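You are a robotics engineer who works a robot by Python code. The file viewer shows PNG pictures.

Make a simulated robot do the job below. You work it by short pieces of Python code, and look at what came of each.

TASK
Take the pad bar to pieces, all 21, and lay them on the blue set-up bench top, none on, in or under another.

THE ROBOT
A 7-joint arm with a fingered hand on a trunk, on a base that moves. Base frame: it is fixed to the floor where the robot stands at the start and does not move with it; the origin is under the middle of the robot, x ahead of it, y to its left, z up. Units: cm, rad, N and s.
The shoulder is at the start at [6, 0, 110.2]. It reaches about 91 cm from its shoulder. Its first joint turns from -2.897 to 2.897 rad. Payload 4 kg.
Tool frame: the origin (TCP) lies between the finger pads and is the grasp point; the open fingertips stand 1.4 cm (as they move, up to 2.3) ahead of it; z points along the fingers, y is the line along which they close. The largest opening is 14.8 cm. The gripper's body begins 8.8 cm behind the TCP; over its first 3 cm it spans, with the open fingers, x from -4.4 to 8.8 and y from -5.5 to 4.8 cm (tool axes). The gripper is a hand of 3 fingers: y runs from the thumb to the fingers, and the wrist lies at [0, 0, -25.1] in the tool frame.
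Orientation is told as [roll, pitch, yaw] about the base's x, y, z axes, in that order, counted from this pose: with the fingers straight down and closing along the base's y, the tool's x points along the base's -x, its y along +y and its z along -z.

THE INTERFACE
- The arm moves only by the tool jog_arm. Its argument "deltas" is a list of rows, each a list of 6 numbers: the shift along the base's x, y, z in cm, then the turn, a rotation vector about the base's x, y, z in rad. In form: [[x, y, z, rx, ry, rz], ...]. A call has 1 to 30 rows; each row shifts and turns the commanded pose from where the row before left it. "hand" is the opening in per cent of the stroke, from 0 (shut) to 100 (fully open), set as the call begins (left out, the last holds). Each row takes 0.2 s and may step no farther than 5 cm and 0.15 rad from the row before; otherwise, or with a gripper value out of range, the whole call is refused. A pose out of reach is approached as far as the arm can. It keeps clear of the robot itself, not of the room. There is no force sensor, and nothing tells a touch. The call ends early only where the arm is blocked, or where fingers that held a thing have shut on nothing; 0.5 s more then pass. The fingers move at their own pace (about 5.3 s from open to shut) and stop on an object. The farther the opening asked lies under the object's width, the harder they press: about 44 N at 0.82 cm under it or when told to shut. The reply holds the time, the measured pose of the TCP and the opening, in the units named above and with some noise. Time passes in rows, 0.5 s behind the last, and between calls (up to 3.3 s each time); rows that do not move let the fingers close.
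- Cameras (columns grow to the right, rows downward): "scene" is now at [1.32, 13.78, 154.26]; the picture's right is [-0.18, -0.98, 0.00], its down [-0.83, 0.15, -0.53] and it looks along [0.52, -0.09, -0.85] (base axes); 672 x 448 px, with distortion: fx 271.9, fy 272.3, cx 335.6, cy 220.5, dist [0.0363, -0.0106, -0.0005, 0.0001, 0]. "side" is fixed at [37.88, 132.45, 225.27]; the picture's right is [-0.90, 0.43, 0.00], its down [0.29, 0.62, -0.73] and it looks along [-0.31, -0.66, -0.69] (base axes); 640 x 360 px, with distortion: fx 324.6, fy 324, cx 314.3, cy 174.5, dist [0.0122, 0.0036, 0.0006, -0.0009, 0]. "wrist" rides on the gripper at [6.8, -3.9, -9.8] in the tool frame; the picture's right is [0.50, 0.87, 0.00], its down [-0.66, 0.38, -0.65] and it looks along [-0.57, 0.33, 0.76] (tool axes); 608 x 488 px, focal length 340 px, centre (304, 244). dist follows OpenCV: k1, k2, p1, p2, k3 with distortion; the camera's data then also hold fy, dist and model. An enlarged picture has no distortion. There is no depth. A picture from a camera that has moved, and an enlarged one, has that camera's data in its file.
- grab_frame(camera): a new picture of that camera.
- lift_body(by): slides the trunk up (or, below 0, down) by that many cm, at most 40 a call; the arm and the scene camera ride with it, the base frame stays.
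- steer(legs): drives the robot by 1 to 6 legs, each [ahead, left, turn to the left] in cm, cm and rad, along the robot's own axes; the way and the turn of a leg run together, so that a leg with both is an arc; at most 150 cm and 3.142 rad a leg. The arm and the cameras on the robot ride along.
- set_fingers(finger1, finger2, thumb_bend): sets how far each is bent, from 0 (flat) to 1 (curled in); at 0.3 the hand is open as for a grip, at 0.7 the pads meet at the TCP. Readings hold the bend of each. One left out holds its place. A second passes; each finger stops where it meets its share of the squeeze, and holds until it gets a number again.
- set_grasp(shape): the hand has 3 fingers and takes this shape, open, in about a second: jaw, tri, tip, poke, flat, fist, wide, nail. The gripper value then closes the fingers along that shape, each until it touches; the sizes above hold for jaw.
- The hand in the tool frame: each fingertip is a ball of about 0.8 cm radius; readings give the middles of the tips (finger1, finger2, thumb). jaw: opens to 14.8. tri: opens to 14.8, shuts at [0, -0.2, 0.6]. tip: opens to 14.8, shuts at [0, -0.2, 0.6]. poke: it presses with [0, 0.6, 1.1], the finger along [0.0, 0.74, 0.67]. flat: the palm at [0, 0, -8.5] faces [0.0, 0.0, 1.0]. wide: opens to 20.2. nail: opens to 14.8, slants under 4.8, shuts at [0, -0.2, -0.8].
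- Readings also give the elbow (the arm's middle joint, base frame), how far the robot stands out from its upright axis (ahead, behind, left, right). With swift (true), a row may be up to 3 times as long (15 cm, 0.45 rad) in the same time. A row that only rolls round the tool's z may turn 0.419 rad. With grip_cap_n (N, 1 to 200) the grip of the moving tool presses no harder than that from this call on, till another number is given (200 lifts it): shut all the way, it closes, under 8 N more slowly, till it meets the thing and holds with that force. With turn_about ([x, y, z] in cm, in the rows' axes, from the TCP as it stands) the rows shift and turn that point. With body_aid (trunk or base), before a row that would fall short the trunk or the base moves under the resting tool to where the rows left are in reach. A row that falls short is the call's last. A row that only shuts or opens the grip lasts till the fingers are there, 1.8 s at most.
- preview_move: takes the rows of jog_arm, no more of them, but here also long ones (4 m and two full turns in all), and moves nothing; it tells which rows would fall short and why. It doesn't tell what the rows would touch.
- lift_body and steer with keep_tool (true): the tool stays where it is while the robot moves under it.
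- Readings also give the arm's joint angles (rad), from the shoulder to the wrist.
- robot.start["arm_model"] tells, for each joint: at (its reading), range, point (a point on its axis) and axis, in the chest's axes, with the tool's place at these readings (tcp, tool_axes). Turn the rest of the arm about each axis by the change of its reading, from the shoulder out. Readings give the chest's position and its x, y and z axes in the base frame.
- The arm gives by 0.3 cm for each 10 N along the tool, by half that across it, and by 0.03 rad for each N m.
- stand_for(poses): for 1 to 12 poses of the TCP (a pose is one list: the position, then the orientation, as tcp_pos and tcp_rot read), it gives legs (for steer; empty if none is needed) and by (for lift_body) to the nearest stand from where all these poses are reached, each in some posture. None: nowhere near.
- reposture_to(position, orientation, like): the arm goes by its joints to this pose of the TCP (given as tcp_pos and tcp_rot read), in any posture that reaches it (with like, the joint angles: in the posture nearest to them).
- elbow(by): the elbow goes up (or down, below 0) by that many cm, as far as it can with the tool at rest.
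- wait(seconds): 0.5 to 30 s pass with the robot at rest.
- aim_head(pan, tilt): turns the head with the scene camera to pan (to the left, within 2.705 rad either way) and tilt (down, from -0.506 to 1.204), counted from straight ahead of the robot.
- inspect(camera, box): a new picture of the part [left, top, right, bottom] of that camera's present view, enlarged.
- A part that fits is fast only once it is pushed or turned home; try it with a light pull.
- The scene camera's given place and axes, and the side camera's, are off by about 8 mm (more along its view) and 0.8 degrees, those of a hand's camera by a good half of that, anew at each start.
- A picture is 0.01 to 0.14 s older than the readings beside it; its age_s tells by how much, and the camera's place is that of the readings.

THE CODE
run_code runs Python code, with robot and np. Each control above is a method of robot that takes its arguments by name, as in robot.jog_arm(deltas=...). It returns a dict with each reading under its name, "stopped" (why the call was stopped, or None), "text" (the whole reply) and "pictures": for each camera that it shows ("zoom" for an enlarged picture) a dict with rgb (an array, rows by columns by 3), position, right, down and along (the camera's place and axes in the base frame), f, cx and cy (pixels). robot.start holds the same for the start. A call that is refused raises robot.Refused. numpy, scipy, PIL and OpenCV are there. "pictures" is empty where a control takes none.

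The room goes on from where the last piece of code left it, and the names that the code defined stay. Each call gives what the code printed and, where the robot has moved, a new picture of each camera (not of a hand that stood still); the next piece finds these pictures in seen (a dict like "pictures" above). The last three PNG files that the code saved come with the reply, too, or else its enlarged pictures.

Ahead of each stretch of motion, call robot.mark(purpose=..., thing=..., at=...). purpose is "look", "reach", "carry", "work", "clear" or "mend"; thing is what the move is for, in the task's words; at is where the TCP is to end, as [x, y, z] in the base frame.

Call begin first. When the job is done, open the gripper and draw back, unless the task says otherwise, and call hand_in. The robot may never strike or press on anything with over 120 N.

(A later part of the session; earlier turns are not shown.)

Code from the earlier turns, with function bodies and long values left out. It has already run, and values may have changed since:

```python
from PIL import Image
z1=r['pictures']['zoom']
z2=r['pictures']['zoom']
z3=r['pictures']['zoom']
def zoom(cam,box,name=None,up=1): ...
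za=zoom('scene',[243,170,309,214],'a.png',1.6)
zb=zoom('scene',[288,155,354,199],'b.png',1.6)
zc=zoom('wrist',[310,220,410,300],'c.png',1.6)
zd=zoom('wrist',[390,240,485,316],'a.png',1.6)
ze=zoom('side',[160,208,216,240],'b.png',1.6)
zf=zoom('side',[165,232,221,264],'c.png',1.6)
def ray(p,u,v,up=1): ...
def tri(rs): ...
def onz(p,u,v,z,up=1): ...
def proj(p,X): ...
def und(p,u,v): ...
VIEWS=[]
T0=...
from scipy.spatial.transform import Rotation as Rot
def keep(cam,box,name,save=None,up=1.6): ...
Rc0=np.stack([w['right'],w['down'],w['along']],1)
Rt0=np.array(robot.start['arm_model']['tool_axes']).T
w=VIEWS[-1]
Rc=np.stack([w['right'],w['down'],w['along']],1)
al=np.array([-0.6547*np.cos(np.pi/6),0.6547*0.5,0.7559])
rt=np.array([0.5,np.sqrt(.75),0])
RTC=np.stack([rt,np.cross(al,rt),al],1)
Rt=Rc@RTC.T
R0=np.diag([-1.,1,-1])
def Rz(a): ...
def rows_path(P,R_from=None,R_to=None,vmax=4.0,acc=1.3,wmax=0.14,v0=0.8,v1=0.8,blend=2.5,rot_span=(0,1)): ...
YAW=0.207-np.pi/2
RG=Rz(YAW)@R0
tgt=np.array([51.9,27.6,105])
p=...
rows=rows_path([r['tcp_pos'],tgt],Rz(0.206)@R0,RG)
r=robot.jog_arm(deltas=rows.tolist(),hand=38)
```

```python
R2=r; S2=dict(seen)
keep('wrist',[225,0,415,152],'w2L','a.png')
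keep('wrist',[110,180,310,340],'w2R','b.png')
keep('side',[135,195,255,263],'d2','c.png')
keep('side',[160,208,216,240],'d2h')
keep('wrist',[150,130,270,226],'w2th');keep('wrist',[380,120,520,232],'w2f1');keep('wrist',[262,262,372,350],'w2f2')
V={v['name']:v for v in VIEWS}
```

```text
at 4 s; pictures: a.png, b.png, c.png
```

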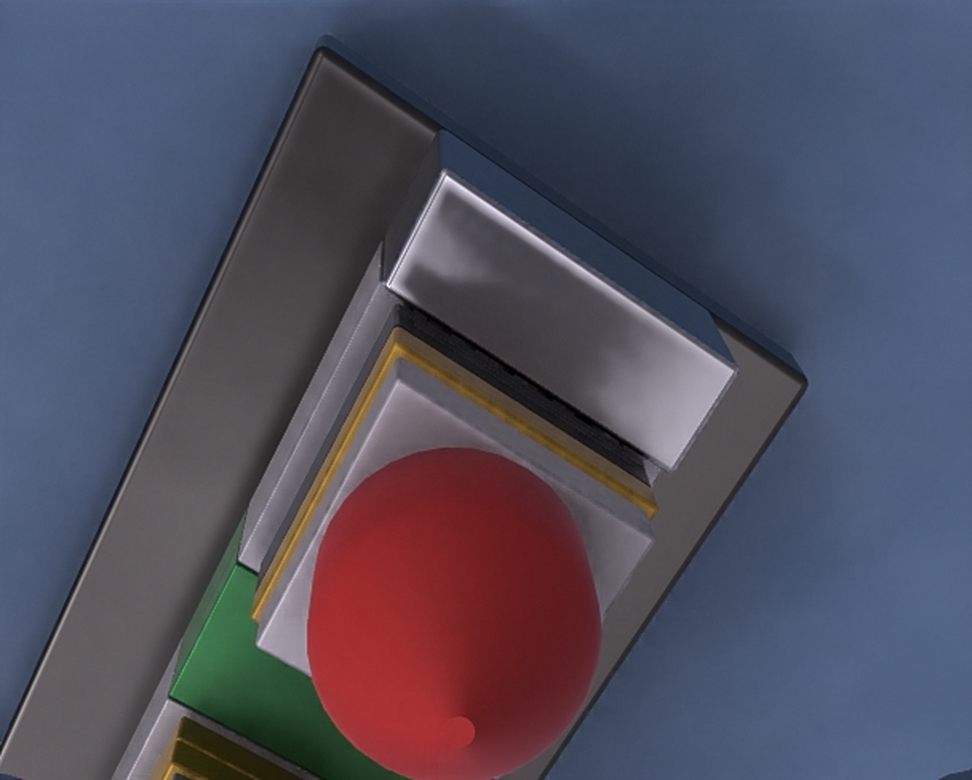

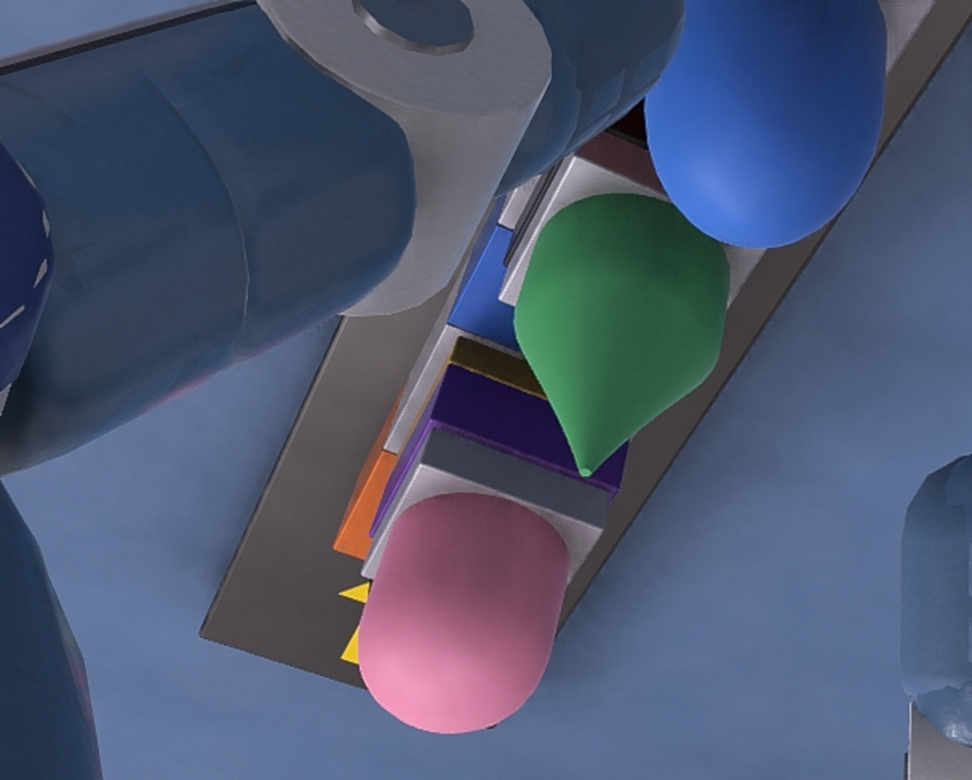

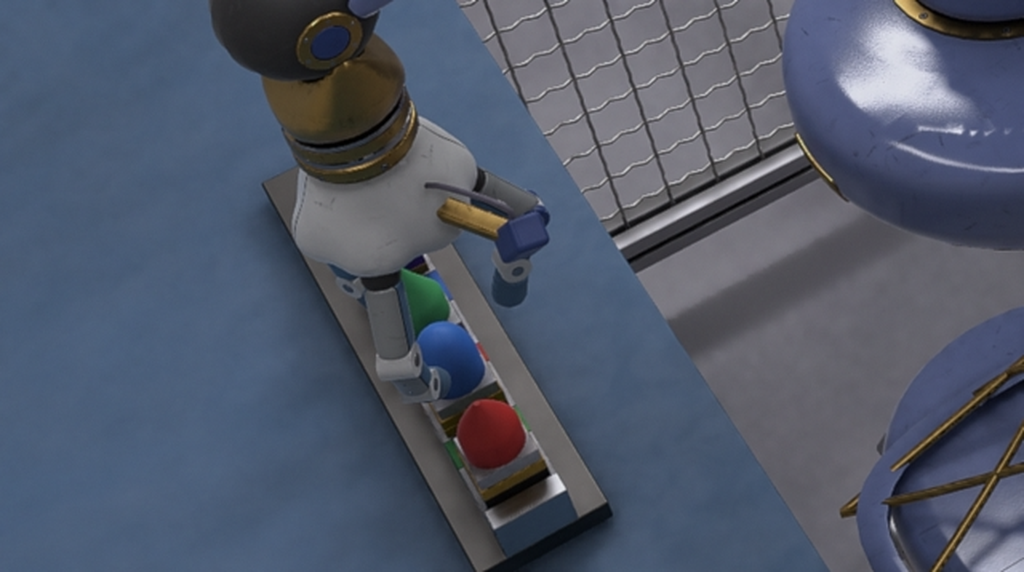

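```python
def show(z,name,up=1.6):
    im=Image.fromarray(z['rgb']); im.resize((int(round(im.width*up)),int(round(im.height*up))),Image.LANCZOS).save(name)
show(V['s1L'],'a.png',2);show(V['s1R'],'b.png',2);show(V['d2h'],'c.png',2)
```

```text
at 4 s; pictures: a.png, b.png, c.png
```

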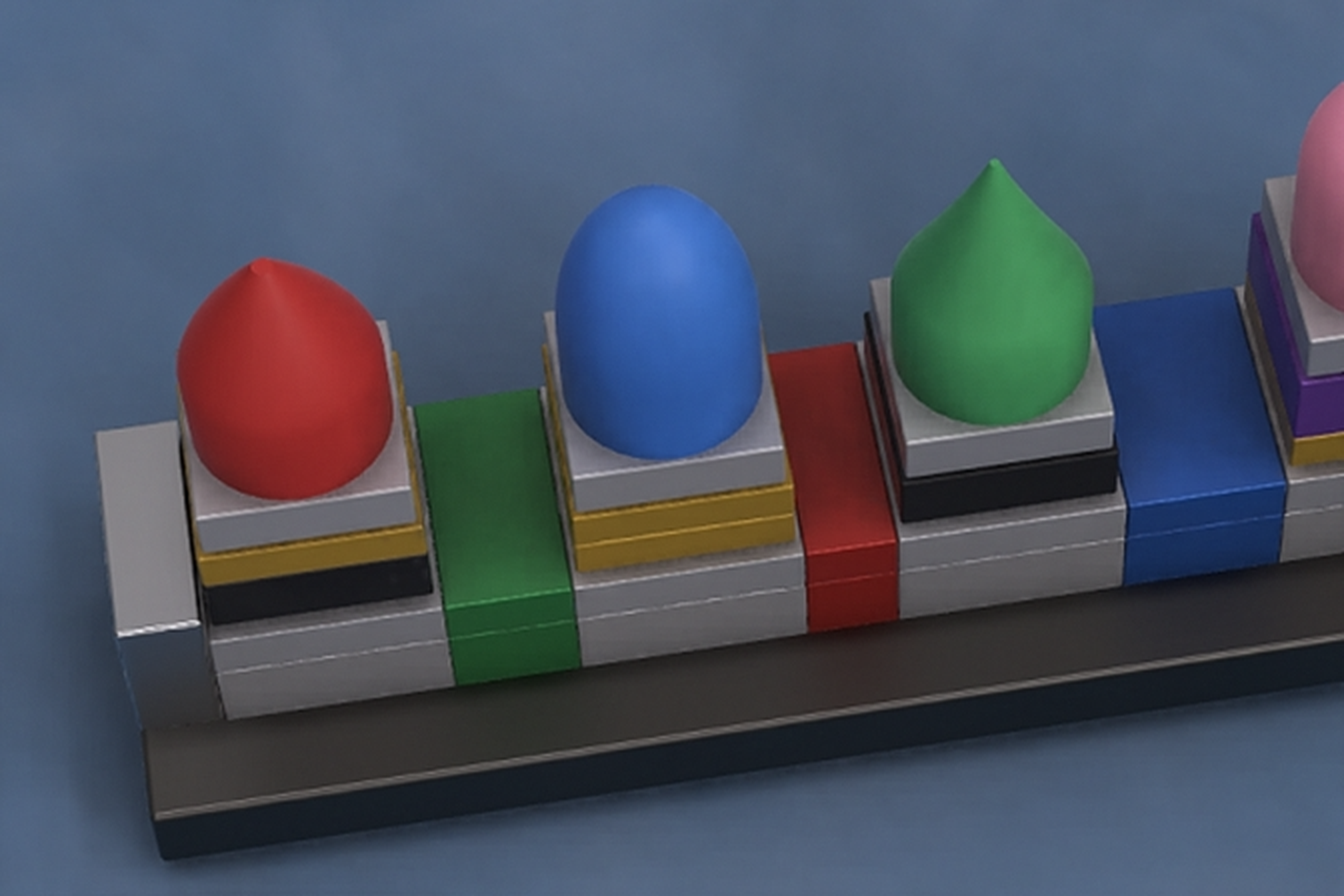

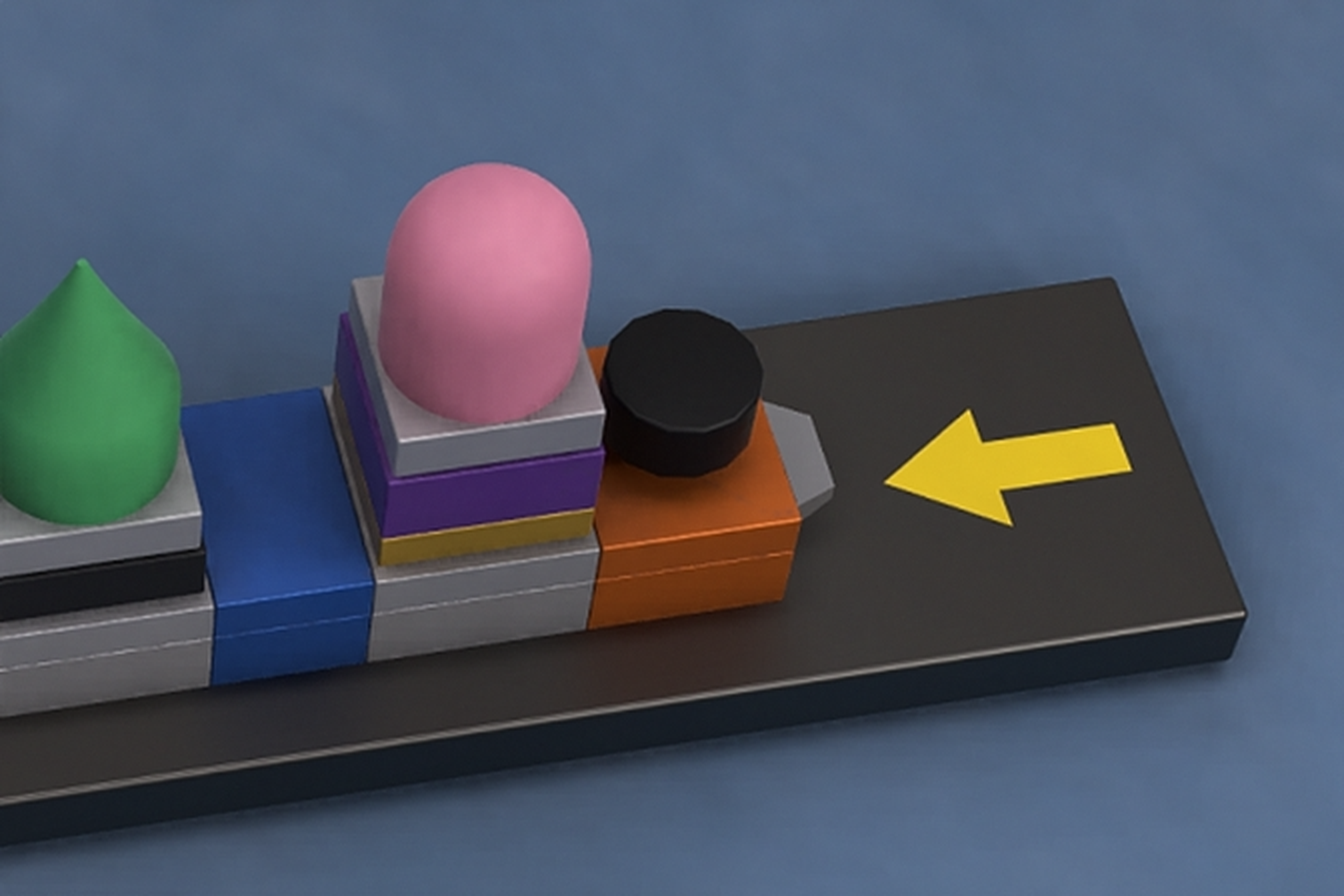

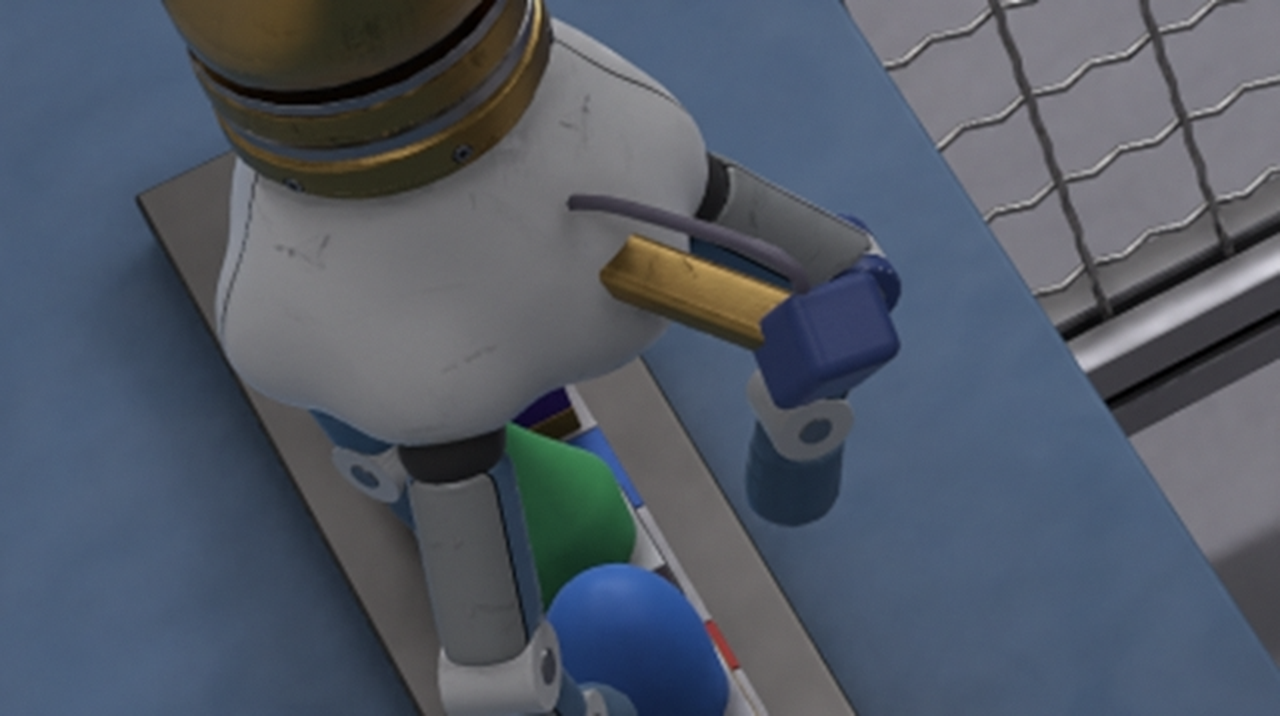

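```python
def mosaic(zs,name,ncol=3):
    h=max(z['rgb'].shape[0] for z in zs); w=max(z['rgb'].shape[1] for z in zs)
    nr=(len(zs)+ncol-1)//ncol; M=np.zeros((nr*h,ncol*w,3),np.uint8)
    for i,z in enumerate(zs):
        a=z['rgb']; M[(i//ncol)*h:(i//ncol)*h+a.shape[0],(i%ncol)*w:(i%ncol)*w+a.shape[1]]=a
    Image.fromarray(M).save(name)
mosaic([V['w2th'],V['w2f1'],V['w2f2'],T0['w_f2']],'a.png',2)
mosaic([T0['s_f2'],T0['s_f1'],T0['s_th']],'b.png',2)
for n in ['z2','w1all','w2L','z1','s1L']:
    print(n,V[n]['position'],V[n]['right'].tolist(),V[n]['along'].tolist())
```

```text
z2 [ 25.2  -18.11 133.45] [-0.5, 0.866, -0.0004] [0.5671, 0.3271, -0.7559]
w1all [ 36.49 -10.82 133.5 ] [-0.6659, 0.746, -0.0008] [0.4875, 0.4344, -0.7574]
w2L [ 46.35  33.47 114.88] [0.7485, 0.6632, -0.0021] [0.4307, -0.4884, -0.7589]
z1 [  1.32  13.78 154.26] [-0.1759, -0.9844, 0.0] [0.5215, -0.0932, -0.8481]
s1L [  6.49  15.44 154.25] [0.0295, -0.9996, 0.0001] [0.529, 0.0155, -0.8485]
at 4 s; pictures: a.png, b.png
```

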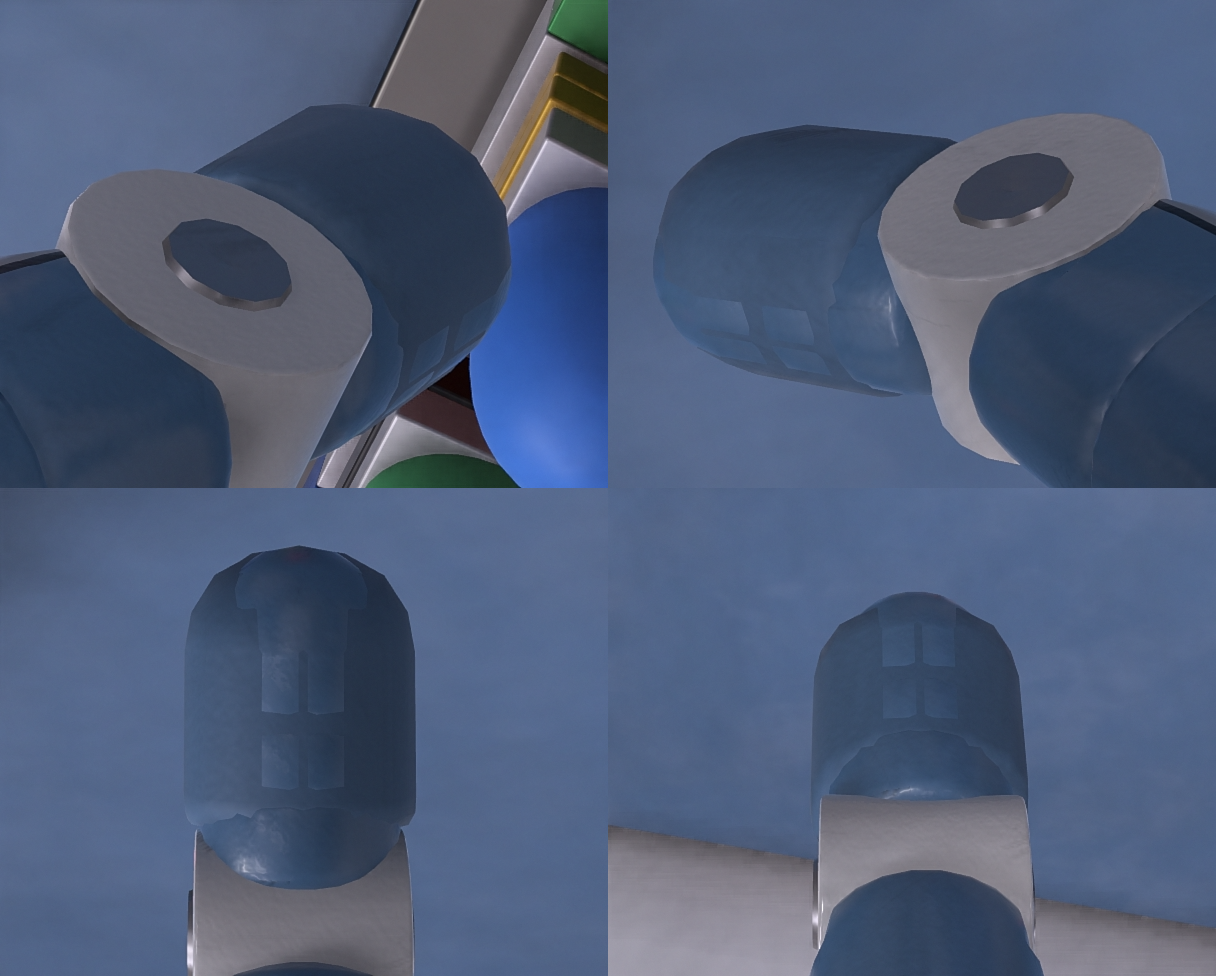

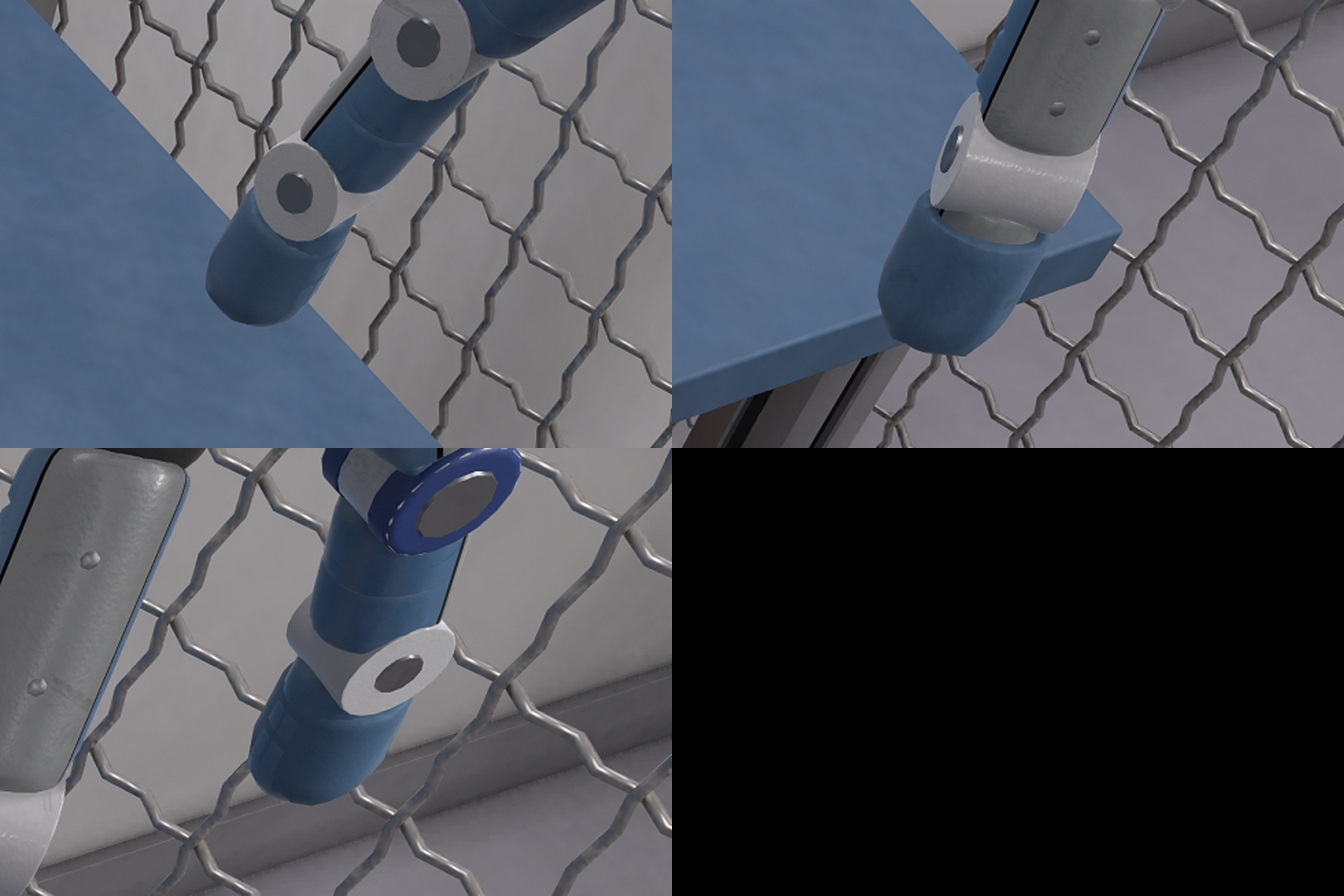

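```python
from scipy.optimize import least_squares
for k,z in T0.items(): z['cam']='scene' if k[0]=='s' else 'wrist'; z['name']=k; V[k]=z
CT=np.array([6.82,-3.94,-9.84])
def camR(p):
    R=np.stack([p['right'],p['down'],p['along']],1); u,_,vt=np.linalg.svd(R); return u@vt
def toolpose(p):
    R=camR(p)@RTC.T; return np.array(p['position'])-R@CT,R
P0=dict(ox=51.2,oy=31,oz=87.6,th=0.207,L=36,W=4,T=1.5,ws=2.2,hs=2.4,he=3,pa=1.9,ps=1.8,sa=2,ss=1.9,ty=.8,tk=1.2,tp=1.6,tb=1.0,hr=9.7,hg=9.7,
 s0=1.4,s1=5.4,s2=7.6,s3=11.6,s4=13.2,s5=17.2,s6=20,s7=24,s8=27.6,hk=4.4,ar=29.6,Rb=.85,rh0=8.3,zh0=-1,rh2=4.5,zh2=-.8,hw=.95)
def cs(p,i): return 0.5*(p['s%d'%(2*i)]+p['s%d'%(2*i+1)])
def HB(p,i): return p['hs']+p['tb']+[p['ty']+p['tk'],2*p['ty'],p['tk'],p['ty']+p['tp']][i]
OBS=[]
def ob(v,up,lst):
    for e,u,w in lst: OBS.append((v,compile(e,'e','eval'),e,(u+.5)/up-.5,(w+.5)/up-.5,up))
ob('s1L',2,[('-W,0,0',154,817),('-W,0,-T',163,861),('-ws,0,he',117,633),('-ws,s0,he',198,623),('ws,0,he',95,432),('-ws,s0,0',227,719),('-ws,s1,0',456,686),('-ws,s2,0',581,667),('-ws,s3,0',808,634),('-ws,s4,0',899,620),('-ws,s5,0',1124,586),('-ws,s6,0',1280,562),
 ('-ws,s1,hs',443,607),('-ws,s2,hs',573,588),('-ws,s3,hs',805,554),('-ws,s4,hs',897,540),('-ws,s5,hs',1126,505),('-ws,s6,hs',1286,482),('ws,s1,hs',414,407),('ws,s2,hs',537,389),('ws,s4,hs',856,343),('ws,s6,hs',1235,288),
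 ('-pa,c0-ps,H0',197,518),('-pa,c0+ps,H0',412,487),('pa,c0+ps,H0',387,320),('-pa,c1-ps,H1',574,479),('-pa,c1+ps,H1',784,447),('pa,c1-ps,H1',544,312),('-pa,c2-ps,H2',905,444),('-pa,c2+ps,H2',1114,412),('pa,c2-ps,H2',870,280),
 ('-sa,c0-ss,hs',211,624),('-sa,c0+ss,hs',432,592),('-sa,c0-ss,hs+tk',204,587),('-sa,c0+ss,hs+tk',427,553),('-sa,c1-ss,hs',578,573),('-sa,c1+ss,hs',795,540),('-sa,c1-ss,hs+ty',576,545),('-sa,c1+ss,hs+ty',794,512),('-sa,c1+ss,hs+2*ty',793,484),('-sa,c2-ss,hs',902,521),('-sa,c2+ss,hs',1117,489)])
ob('s1R',2,[('-W,L,0',1248,611),('W,L,0',1114,277),('-W,L,-T',1230,659),('-ws,s8,0',783,600),('-ws,s7,0',588,629),('-ws,s8,hs',800,517),('-ws,s7,hs',599,547),('-ws,s6,0',368,662),('-pa,c3-ps,H3',397,442),('-pa,c3+ps,H3',605,411),('pa,c3-ps,H3',352,279),
 ('-sa,c3-ss,hs',381,566),('-sa,c3+ss,hs',591,534),('-sa,c3-ss,hs+ty',383,538),('-sa,c3+ss,hs+ty',595,507),('-sa,c3+ss,hs+ty+tp',605,450),('-sa,c3-ss,hs+ty+tp',388,483),('0,c2,hg',82,261),('0,(s7+s8)/2,hk',684,368),('0,ar,0',884,483)])
ob('zb',1.6,[('-ws,s8,hs',880,406),('-ws,s8,0',879,489),('-ws,s7,hs',700,460),('-ws,s7,0',704,542),('-pa,c3+ps,H3',677,329),('-pa,c3-ps,H3',489,389),('0,(s7+s8)/2,hk',747,283),('0,c2,hg',156,258)])
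ob('za',1.6,[('0,c0,hr',198,220),('-ws,0,he',127,607),('ws,0,he',74,423),('-ws,s1,0',470,610)])
ob('z1',1,[('-W,L,0',612,198),('W,L,0',564,117)])
ob('z2',1,[('-W,L,0',45,107),('W,L,0',10,201),('-W,0,0',564,247),('0,ar,0',113,179)])
ob('zc',1.6,[('-ws,s8,hs',192,194),('-ws,s8,0',187,108),('-ws,s7,hs',387,243),('-ws,s7,0',377,156),('ws,s8,hs',104,373),('-pa,c3+ps,H3',411,401),('-pa,c3-ps,H3',606,449),('pa,c3+ps,H3',329,544),('0,(s7+s8)/2,hk',250,381),('0,c2,hg',875,748),('-ws,s6,0',582,211),('-ws,s5,0',724,250),('-ws,s5,hs',746,338),('-pa,c2+ps,H2',774,446),('-pa,c2-ps,H2',956,491),('pa,c2+ps,H2',680,581)])
ob('zd',1.6,[('-W,0,0',860,219),('-W,0,-T',835,167),('-ws,0,he',862,407),('0,c0,hr',749,735),('-pa,c0+ps,H0',638,459),('-pa,c0-ps,H0',817,504),('pa,c0+ps,H0',521,591),('-pa,c1+ps,H1',306,360),('-pa,c1-ps,H1',492,406),('pa,c1+ps,H1',198,496),('-ws,s1,0',542,221),('-ws,s2,0',433,190),('-ws,s1,hs',581,314),('-ws,s3,hs',264,230)])
ob('w1R',1,[('-W,L,0',121,41),('W,L,0',33,220),('0,ar,0',214,208),('-ws,s8,0',301,193),('ws,s8,hs',243,314),('0,(s7+s8)/2,hk',312,316)])
ob('w1L',1,[('-W,0,0',585,234),('-ws,0,he',575,320),('0,c2,hg',211,313),('0,c0,hr',508,454),('-pa,c0-ps,H0',551,356),('pa,c0+ps,H0',402,383),('pa,c2+ps,H2',114,231)])
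ob('w2L',1.6,[('-W,0,0',320,47),('W,0,0',808,384),('-ws,0,he',445,169),('ws,0,he',738,369),('-ws,s0,he',385,287),('ws,s0,he',672,472),('-pa,c0-ps,H0',399,376),('pa,c0-ps,H0',655,538),('-pa,c0+ps,H0',256,646),('0,c0,hr',458,732),('-ws,s1,hs',237,563),('-ws,s2,hs',168,697)])
ob('w2R',1.6,[('-W,L,0',199,636),('0,c2,hg',585,472),('-ws,s8,hs',333,548),('-ws,s7,hs',384,449),('-ws,s6,hs',447,324),('-pa,c3-ps,H3',421,462),('pa,c3-ps,H3',604,529),('-pa,c3+ps,H3',362,573),('-pa,c2+ps,H2',499,299)])
ob('ze',1.6,[('W,L,0',109,158),('-W,L,0',362,37),('0,c2,hg',399,336),('ws,s8,hs',238,246)])
ob('zf',1.6,[('-W,0,0',753,405),('W,0,0',478,561),('0,c0,hr',475,198),('-ws,0,he',664,378),('ws,0,he',512,463),('ws,s0,he',493,428),('-ws,s0,he',643,347)])
E=[np.array([np.sqrt(.75),.5,0]),np.array([-np.sqrt(.75),.5,0]),np.array([0,-1.,0])]
SIL=[('w2th','w2L',2,3.64,[(345,104),(400,110),(445,131),(480,165),(503,205),(511,262),(500,305)]),
('w2f1','w2L',0,3.66,[(149,133),(104,152),(60,195),(45,262),(55,305),(82,345)]),
('w2f2','w2L',1,3.66,[(191,124),(214,87),(252,65),(299,58),(346,65),(385,86),(408,124)]),
('w_f2','z2',1,8.18,[(212,167),(232,137),(307,104),(384,134),(404,164)]),
('s_f2','z2',1,8.18,[(206,288),(213,305),(232,320),(265,325),(292,315),(209,260)]),
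('s_f1','z2',0,8.18,[(206,295),(218,335),(248,351),(291,355),(328,328)]),
('s_th','z2',2,8.18,[(249,304),(255,332),(280,352),(315,357),(350,344)])]
HUB=[('w2th','w2L',2,'2',(229,260)),('w2f1','w2L',0,'2',(405,188)),('w_th','z2',2,'0',(197,252)),('s_f2','z2',1,'0',(293,192)),('s_th','z2',2,'0',(399,226)),('s_f1','z2',0,'0',(280,149)),('d2h','w2L',2,'2',(408.3,214.8))]
keys=list(P0); CAMS=['scene','wrist','side']
def posekey(v): return (v['cam'],)+tuple(np.round(v['position'],2))
def bar2w(p,q):
    c,s=np.cos(p['th']),np.sin(p['th']); q=np.array(q,float)
    return np.stack([p['ox']+c*q[...,0]+s*q[...,1],p['oy']+s*q[...,0]-c*q[...,1],p['oz']+q[...,2]],-1)
def fixcam(v,d):
    R=camR(v); R2=R@Rot.from_rotvec(d[3:]).as_matrix(); o=dict(v)
    o['position']=np.array(v['position'])+R@d[:3]; o['right'],o['down'],o['along']=R2.T; return o
def bundle(verbose=True):
    global PB,CAL,POSEC
    PK=sorted({posekey(V[o[0]]) for o in OBS if V[o[0]]['cam']!='side'})
    def unpack(x):
        p=dict(zip(keys,x)); n=len(keys)
        for i in range(4): p['c%d'%i]=cs(p,i); p['H%d'%i]=HB(p,i)
        cal={c:x[n+6*i:n+6*i+6] for i,c in enumerate(CAMS)}; n+=18
        pc={k:x[n+6*i:n+6*i+6] for i,k in enumerate(PK)}
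        return p,cal,pc
    def res(x):
        p,cal,pc=unpack(x); out=[]; cache={}
        for v,e,_,u,w,up in OBS:
            if v not in cache: cache[v]=fixcam(V[v],cal[V[v]['cam']]+pc.get(posekey(V[v]),0))
            c=cache[v]; X=bar2w(p,eval(e,{},p)); dist=(X-c['position'])@c['along']
            out+=list((proj(c,X)-[u,w])*dist/c['f']/(0.06 if c['cam']=='side' else 0.03))
        for v,tv,i,rr,pts in SIL:
            c=fixcam(V[v],cal[V[v]['cam']]); t,R=toolpose(V[tv]); X=t+R@(E[i]*rr+[0,0,.6])
            for u,w in pts:
                o,d=ray(c,u,w); out.append((np.linalg.norm(np.cross(X-o,d))-p['Rb'])/(0.05 if c['cam']=='wrist' else 0.12))
        for v,tv,i,k,uv in HUB:
            c=fixcam(V[v],cal[V[v]['cam']]); t,R=toolpose(V[tv]); X=t+R@(E[i]*p['rh'+k]+[0,0,p['zh'+k]]); tt=R@np.cross(E[i],[0,0,1.])
            X=X+tt*p['hw']*np.sign(tt@(c['position']-X)); dist=(X-c['position'])@c['along']
            out+=list((proj(c,X)-uv)*dist/c['f']/(0.03 if c['cam']=='wrist' else 0.1))
        for c,s in zip(CAMS,[1,.55,1]): out+=list(cal[c]/(s*np.array([.6,.6,1,.012,.012,.012])))
        for k in PK: out+=list(pc[k]/(np.array([.06,.06,.06,.002,.002,.002]) if k[0]=='wrist' else np.array([.03,.03,.03,.0005,.0005,.0005])))
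        out.append((p['Rb']-.85)/.05)
        return np.array(out)
    x0=np.r_[[P0[k] for k in keys],np.zeros(18+6*len(PK))]
    sol=least_squares(res,x0,loss='soft_l1',f_scale=2,x_scale='jac')
    PB,CAL,POSEC=unpack(sol.x); sd=np.sqrt(np.diag(np.linalg.pinv(sol.jac.T@sol.jac)))
    if verbose:
        print(', '.join('%s=%.3f(%.2f)'%(k,PB[k],s) for k,s in zip(keys,sd)))
        for i,c in enumerate(CAMS): print(c,CAL[c][:3],CAL[c][3:]*57.3,sd[len(keys)+6*i:len(keys)+6*i+3])
        for k in PK: print(k,POSEC[k][:3],POSEC[k][3:]*1000)
        rs=res(sol.x); print('rms',np.sqrt(np.mean(rs**2)))
        for i,o in enumerate(OBS):
            if np.abs(rs[2*i:2*i+2]).max()>2.5: print(o[0],o[2],rs[2*i:2*i+2])
        print(rs[2*len(OBS):])
bundle()
```

```text
ox=51.058(0.07), oy=30.702(0.06), oz=87.638(0.10), th=0.207(0.00), L=35.739(0.06), W=3.909(0.01), T=1.406(0.03), ws=2.147(0.01), hs=2.410(0.01), he=2.990(0.02), pa=1.762(0.01), ps=1.766(0.01), sa=1.823(0.01), ss=1.874(0.01), ty=0.789(0.01), tk=1.176(0.02), tp=1.556(0.02), tb=1.018(0.03), hr=9.391(0.03), hg=9.413(0.03), s0=1.419(0.02), s1=5.460(0.02), s2=7.654(0.02), s3=11.683(0.03), s4=13.271(0.03), s5=17.286(0.03), s6=20.114(0.04), s7=24.124(0.04), s8=27.679(0.05), hk=4.258(0.03), ar=30.169(0.05), Rb=0.882(0.02), rh0=7.725(0.06), zh0=-1.596(0.09), rh2=4.559(0.09), zh2=-1.582(0.13), hw=0.876(0.07)
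scene [0.07 0.03 1.02] [-0.05 -0.63  0.07] [0.12 0.11 0.1 ]
wrist [-0.59 -0.09  0.81] [ 0.26  0.18 -0.27] [0.03 0.04 0.07]
side [ 0.41 -0.49  0.55] [-0.13 -0.04  0.26] [0.39 0.44 0.52]
('scene', np.float64(1.32), np.float64(13.78), np.float64(154.26)) [-0.01  0.01  0.01] [-0.04 -0.32 -0.22]
('scene', np.float64(6.49), np.float64(15.44), np.float64(154.25)) [-0.    0.01  0.  ] [-0.21 -0.    0.2 ]
('wrist', np.float64(25.2), np.float64(-18.11), np.float64(133.45)) [ 0.01 -0.02 -0.01] [ 0.55 -1.63 -0.49]
('wrist', np.float64(36.49), np.float64(-10.82), np.float64(133.5)) [-0.01 -0.04 -0.03] [ 1.67  0.76 -1.44]
('wrist', np.float64(46.35), np.float64(33.47), np.float64(114.88)) [ 0.01  0.1  -0.03] [-2.4   1.11 -1.32]
rms 1.1102544574015218
z1 W,L,0 [-1.38 -3.6 ]
z2 W,L,0 [0.1  2.92]
[ 0.18 -0.38 -0.67 -0.91 -0.8  -0.7  -0.64  0.9   0.91  1.08  0.34  0.03  0.07  0.59  0.39 -0.56 -1.28 -0.84  0.11  0.05  0.6   0.25 -0.28  0.33
  0.39  0.96  0.76  0.19 -0.31 -0.43  0.86 -0.21  0.37  0.27  0.83  0.4   0.04 -0.06 -0.21 -0.08 -0.05 -6.04 -1.56 -6.97 14.94  0.18 -0.69  0.49
 -0.32  0.39 -0.11 -0.66 -1.02  2.27 -0.42  0.11  0.06  1.02 -0.07 -0.91  0.09 -1.8  -0.26  1.47  0.68  0.48 -0.72  0.69 -0.82  0.55 -0.19 -0.07
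  0.38 -0.47  0.18  0.23 -0.09 -0.65 -0.45 -0.12  0.45  0.1  -0.42 -0.    0.41  0.15 -0.3  -0.17  0.28 -0.82 -0.24 -0.09 -0.68 -0.54  0.83  0.38
 -0.72  0.12  1.73 -0.47 -1.2   0.56 -0.66  0.65]
at 4 s; pictures: none, as the robot has not moved
```

```python
HUB=[]
bundle()
from PIL import ImageDraw
def cc(v): return fixcam(v,CAL[v['cam']]+POSEC.get(posekey(v),0))
def overlay(v,polys,name,up=2,col=(255,255,0)):
    im=Image.fromarray(v['rgb']); im=im.resize((int(im.width*up),int(im.height*up)),Image.LANCZOS); d=ImageDraw.Draw(im); c=cc(v)
    for P in polys:
        q=(proj(c,P)+.5)*up-.5; d.line([tuple(a) for a in q],fill=col,width=1)
    im.save(name)
def circ(s,h,rad):
    t=np.linspace(0,2*np.pi,40); return bar2w(PB,np.c_[rad*np.cos(t),s+rad*np.sin(t),h+0*t])
polys=[circ(PB['c%d'%i],PB['H%d'%i]+dh,1.65) for i in range(4) for dh in (0,1.5)]+[circ((PB['s7']+PB['s8'])/2,h,1.3) for h in (PB['hk'],PB['hk']-1.4)]
overlay(V['s1L'],polys,'a.png'); overlay(V['zc'],polys,'b.png');overlay(V['zd'],polys,'c.png')
```

```text
code13:79: RuntimeWarning: invalid value encountered in sqrt
  PB,CAL,POSEC=unpack(sol.x); sd=np.sqrt(np.diag(np.linalg.pinv(sol.jac.T@sol.jac)))
ox=51.113(0.07), oy=30.728(0.07), oz=87.631(0.11), th=0.207(0.00), L=35.760(0.06), W=3.911(0.01), T=1.407(0.03), ws=2.149(0.01), hs=2.411(0.02), he=2.991(0.02), pa=1.764(0.01), ps=1.767(0.01), sa=1.826(0.01), ss=1.876(0.01), ty=0.788(0.01), tk=1.175(0.02), tp=1.556(0.02), tb=1.020(0.03), hr=9.394(0.03), hg=9.416(0.03), s0=1.417(0.02), s1=5.461(0.02), s2=7.658(0.02), s3=11.688(0.03), s4=13.277(0.03), s5=17.294(0.03), s6=20.124(0.04), s7=24.136(0.04), s8=27.695(0.05), hk=4.260(0.03), ar=30.186(0.06), Rb=0.880(0.02), rh0=-352.148(0.00), zh0=-37.468(nan), rh2=805.357(nan), zh2=-536.553(0.00), hw=-319.622(nan)
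scene [0.04 0.08 1.01] [ 0.   -0.62  0.1 ] [0.12 0.11 0.11]
wrist [-0.55 -0.08  0.79] [ 0.25  0.11 -0.29] [0.03 0.04 0.07]
side [ 0.09 -0.31  0.28] [-0.05  0.05  0.19] [0.4  0.45 0.52]
('scene', np.float64(1.32), np.float64(13.78), np.float64(154.26)) [-0.02  0.01  0.01] [-0.06 -0.34 -0.2 ]
('scene', np.float64(6.49), np.float64(15.44), np.float64(154.25)) [-0.    0.01  0.  ] [-0.12  0.03  0.18]
('wrist', np.float64(25.2), np.float64(-18.11), np.float64(133.45)) [ 0.   -0.01 -0.01] [ 0.3  -1.28  0.03]
('wrist', np.float64(36.49), np.float64(-10.82), np.float64(133.5)) [-0.01 -0.03 -0.03] [ 1.27  0.86 -1.13]
('wrist', np.float64(46.35), np.float64(33.47), np.float64(114.88)) [ 0.03  0.11 -0.01] [-2.36  1.99 -0.8 ]
rms 0.679956543658645
z1 W,L,0 [-1.35 -3.42]
z2 W,L,0 [0.21 2.87]
[ 0.18 -0.22 -0.36 -0.49 -0.31 -0.18 -0.15  0.81  0.61  0.58 -0.24 -0.48 -0.28  0.13 -0.02 -0.86 -1.38 -0.7   0.44  0.53  0.17 -0.16 -0.45  0.56
  0.77  1.03  0.83  0.25 -0.26 -0.4   0.92 -0.08  0.57  0.47  0.98  0.45  0.06  0.01 -0.08  0.07  0.08  0.06  0.14  1.01  0.   -0.91  0.14 -1.67
 -0.25  1.43  0.67  0.28 -0.76  0.14 -0.51  0.28 -0.07  0.08  0.28 -0.5   0.18  0.22 -0.12 -0.68 -0.41 -0.12  0.27  0.06 -0.25  0.05  0.37  0.03
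 -0.23 -0.17  0.15 -0.64  0.01 -0.21 -0.56 -0.46  0.63  0.43 -0.56  0.46  1.86 -0.1  -1.18  1.   -0.4   0.61]
at 4 s; pictures: a.png, b.png, c.png
```

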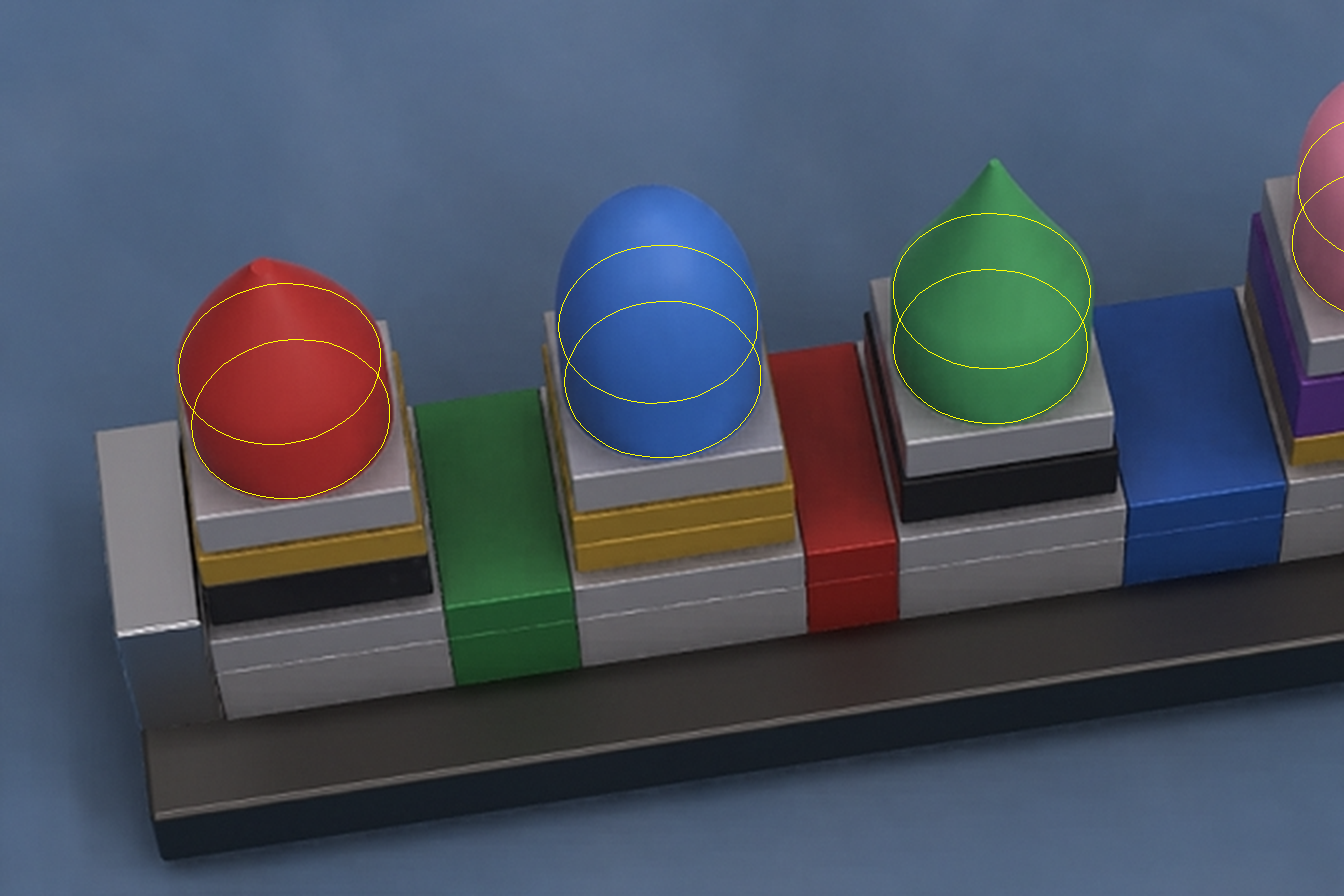

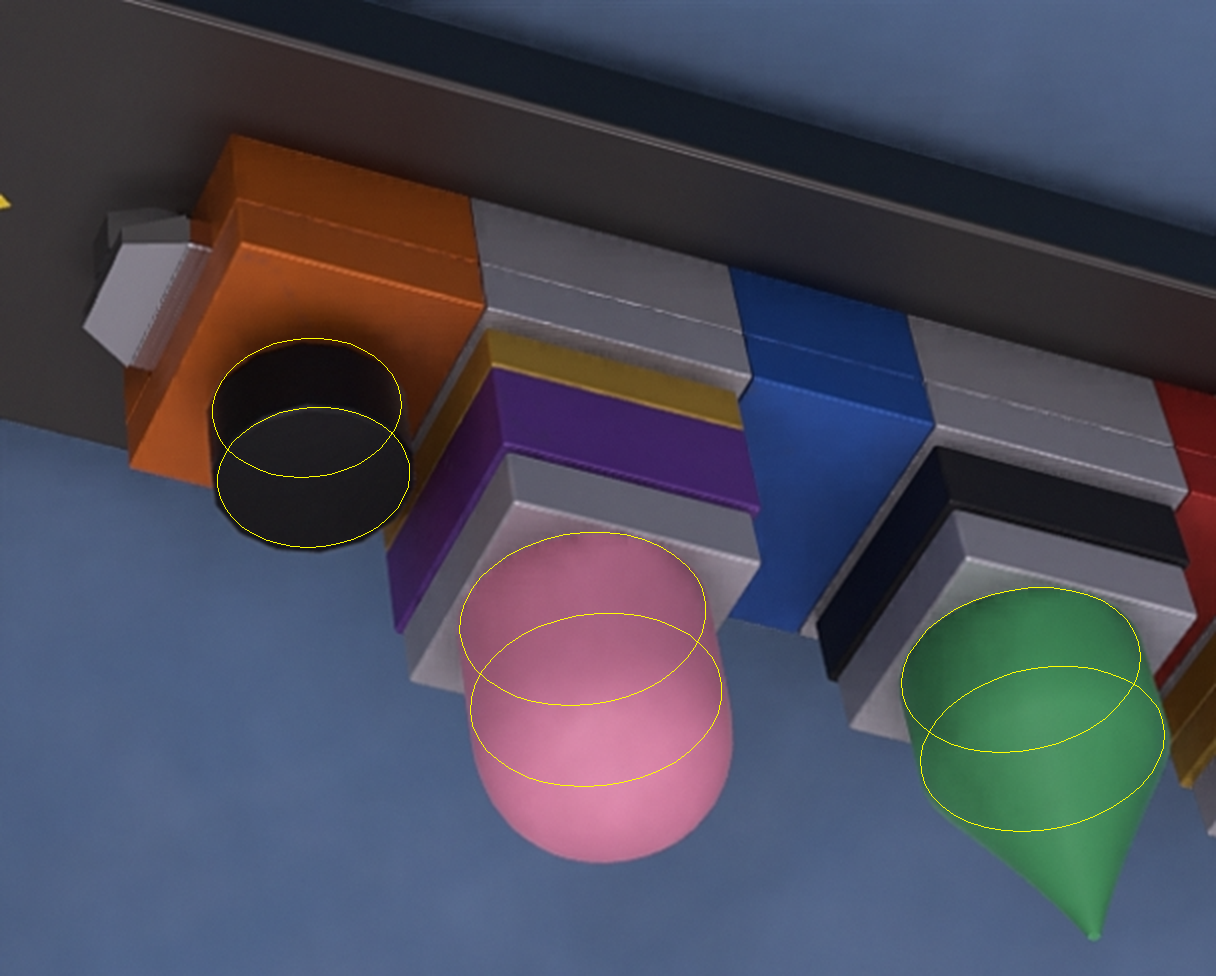

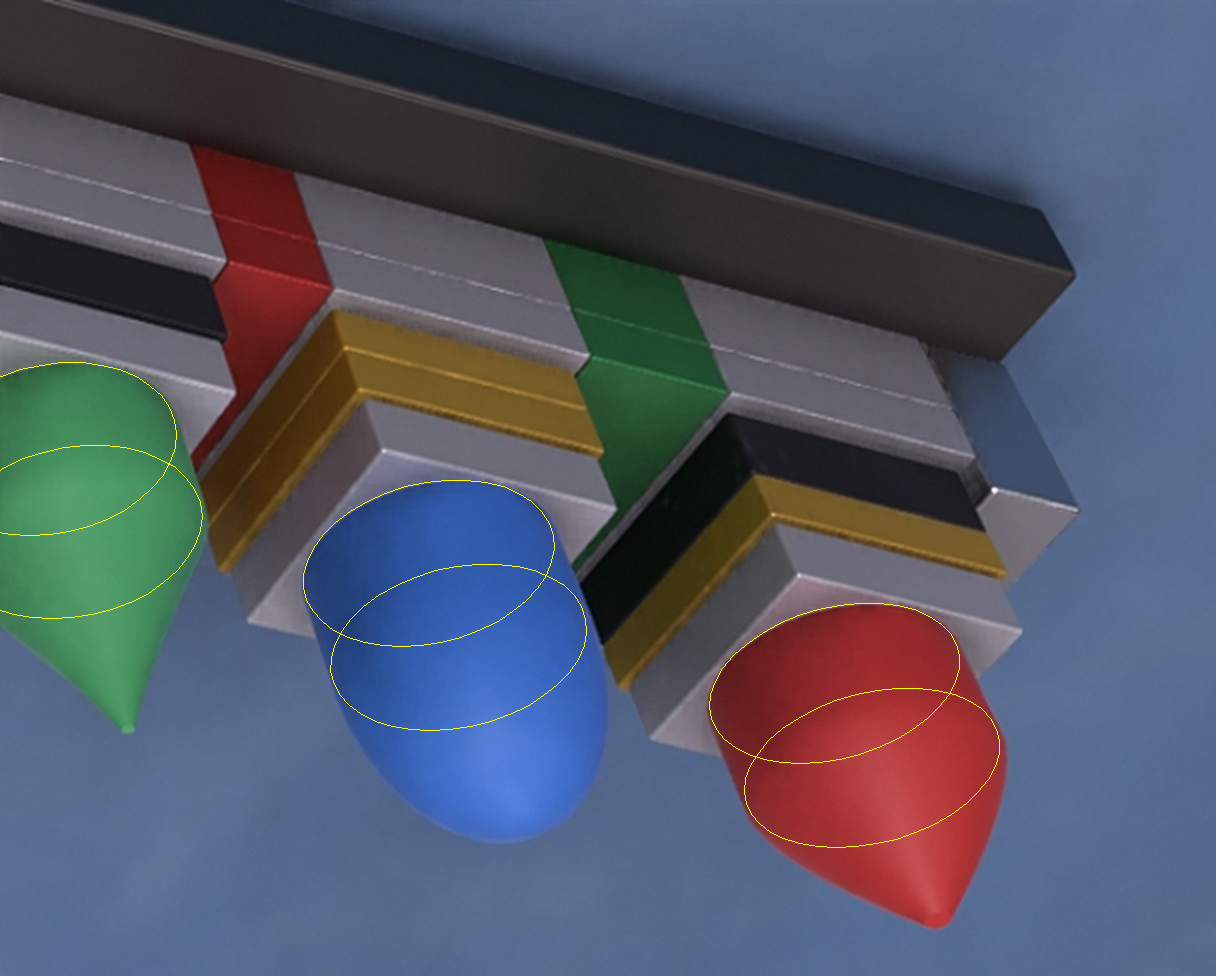

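```python
for k in ['rh0','zh0','rh2','zh2','hw']: P0.pop(k)
keys=list(P0)
def B(a,s,h): return bar2w(PB,[a,s,h])
def w2bar(X):
    c,s=np.cos(PB['th']),np.sin(PB['th']); d=np.array(X,float)-[PB['ox'],PB['oy'],PB['oz']]
    return np.stack([c*d[...,0]+s*d[...,1],s*d[...,0]-c*d[...,1],d[...,2]],-1)
def readR(r): return Rot.from_euler('xyz',r['tcp_rot']).as_matrix()@R0
AM=robot.start['arm_model']
def fk(q):
    R=np.eye(3);t=np.zeros(3)
    for i in range(7):
        Ri=Rot.from_rotvec(np.array(AM['axis'][i])*(q[i]-AM['at'][i])).as_matrix(); p=np.array(AM['point'][i])
        t=t+R@(p-Ri@p); R=R@Ri
    return Rz(0.2045)@(t+R@np.array(AM['tcp']))+[7.95,1.57,110.2],Rz(0.2045)@R@np.array(AM['tool_axes']).T
LOG=[]
def report(r):
    s='cmd %s read %s'%(w2bar(CMD),w2bar(r['tcp_pos']))
    e={'cmd':CMD.copy(),'R':CMDR.copy(),'r':{k:v for k,v in r.items() if k!='pictures'}}
    if 'wrist' in r.get('pictures',{}):
        t,R=toolpose(r['pictures']['wrist']); s+=' cam %s rot %s'%(w2bar(t),Rot.from_matrix(R@CMDR.T).as_rotvec()*1000); e['cam']=(t,R)
    s+=' fk %s'%w2bar(fk(r['joint angles'])[0])
    LOG.append(e)
    print(s,'w',r['gripper_width'],r['bend'],r['fingertips'],'t',r['clock'],r['stopped'] or '')
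CMD=np.array([51.75,27.55,105.02]); CMDR=RG.copy()
report(R2)
def go(P,R=None,hand=None,cap=None,extra=None,**kw):
    global CMD,CMDR,r
    rows=rows_path([CMD]+list(P),CMDR,R,**kw)
    a={}
    if hand is not None: a['hand']=hand
    if cap is not None: a['grip_cap_n']=cap
    assert len(rows)<=30,len(rows)
    r=robot.jog_arm(deltas=rows.tolist(),**a)
    CMD=np.array(P[-1],float)
    if R is not None: CMDR=R.copy()
    report(r)
    if r['stopped']: print(r['text']); raise RuntimeError('stopped')
    return r
g=B(0,PB['c0'],PB['H0']+1.6)
robot.mark(purpose='reach',thing='red pad',at=g.tolist())
go([g+[0,0,5],g],hand=33)
def tipcircles(v,r,rad=0.85):
    t,R=toolpose(r['pictures']['wrist'] if 'wrist' in r['pictures'] else v); c=cc(v); out=[]
    for q in r['fingertips']:
        X=t+R@np.array(q); d=X-c['position']; d/=np.linalg.norm(d); a=np.cross(d,[0,0,1.]); a/=np.linalg.norm(a); b=np.cross(d,a)
        th=np.linspace(0,2*np.pi,40); out.append(X+rad*(np.outer(np.cos(th),a)+np.outer(np.sin(th),b)))
    return out
def rect(a0,a1,s0,s1,h): return bar2w(PB,[[a0,s0,h],[a1,s0,h],[a1,s1,h],[a0,s1,h],[a0,s0,h]])
w=dict(r['pictures']['wrist']); w['cam']='wrist'; w['name']='w3'; V['w3']=w
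p=PB
overlay(w,tipcircles(w,r)+[rect(-p['pa'],p['pa'],p['c%d'%i]-p['ps'],p['c%d'%i]+p['ps'],p['H%d'%i]) for i in range(4)]+[rect(-p['W'],p['W'],0,p['L'],0),rect(-p['ws'],p['ws'],0,p['s0'],p['he'])],'a.png')
```

```text
cmd [-0.03  3.24 17.39] read [-0.08  3.27 17.37] fk [-0.07  3.4  17.45] w 5.72 [0.55, 0.55, 0.55] [[3.2, 1.85, 0.6], [-3.15, 1.87, 0.55], [0.01, -3.6, 0.6]] t 4.5 
cmd [-0.    3.44  6.99] read [0.03 3.72 7.03] fk [0.12 3.67 7.06] w 4.82 [0.57, 0.57, 0.57] [[2.72, 1.6, 0.63], [-2.77, 1.61, 0.57], [0.01, -3.16, 0.57]] t 6.2 
Traceback (most recent call last):
  File "code15", line 49, in <module>
    w=dict(r['pictures']['wrist']); w['cam']='wrist'; w['name']='w3'; V['w3']=w
           ~~~~~~~~~~~~~^^^^^^^^^
KeyError: 'wrist'
at 6 s; pictures: scene, wrist, side
```

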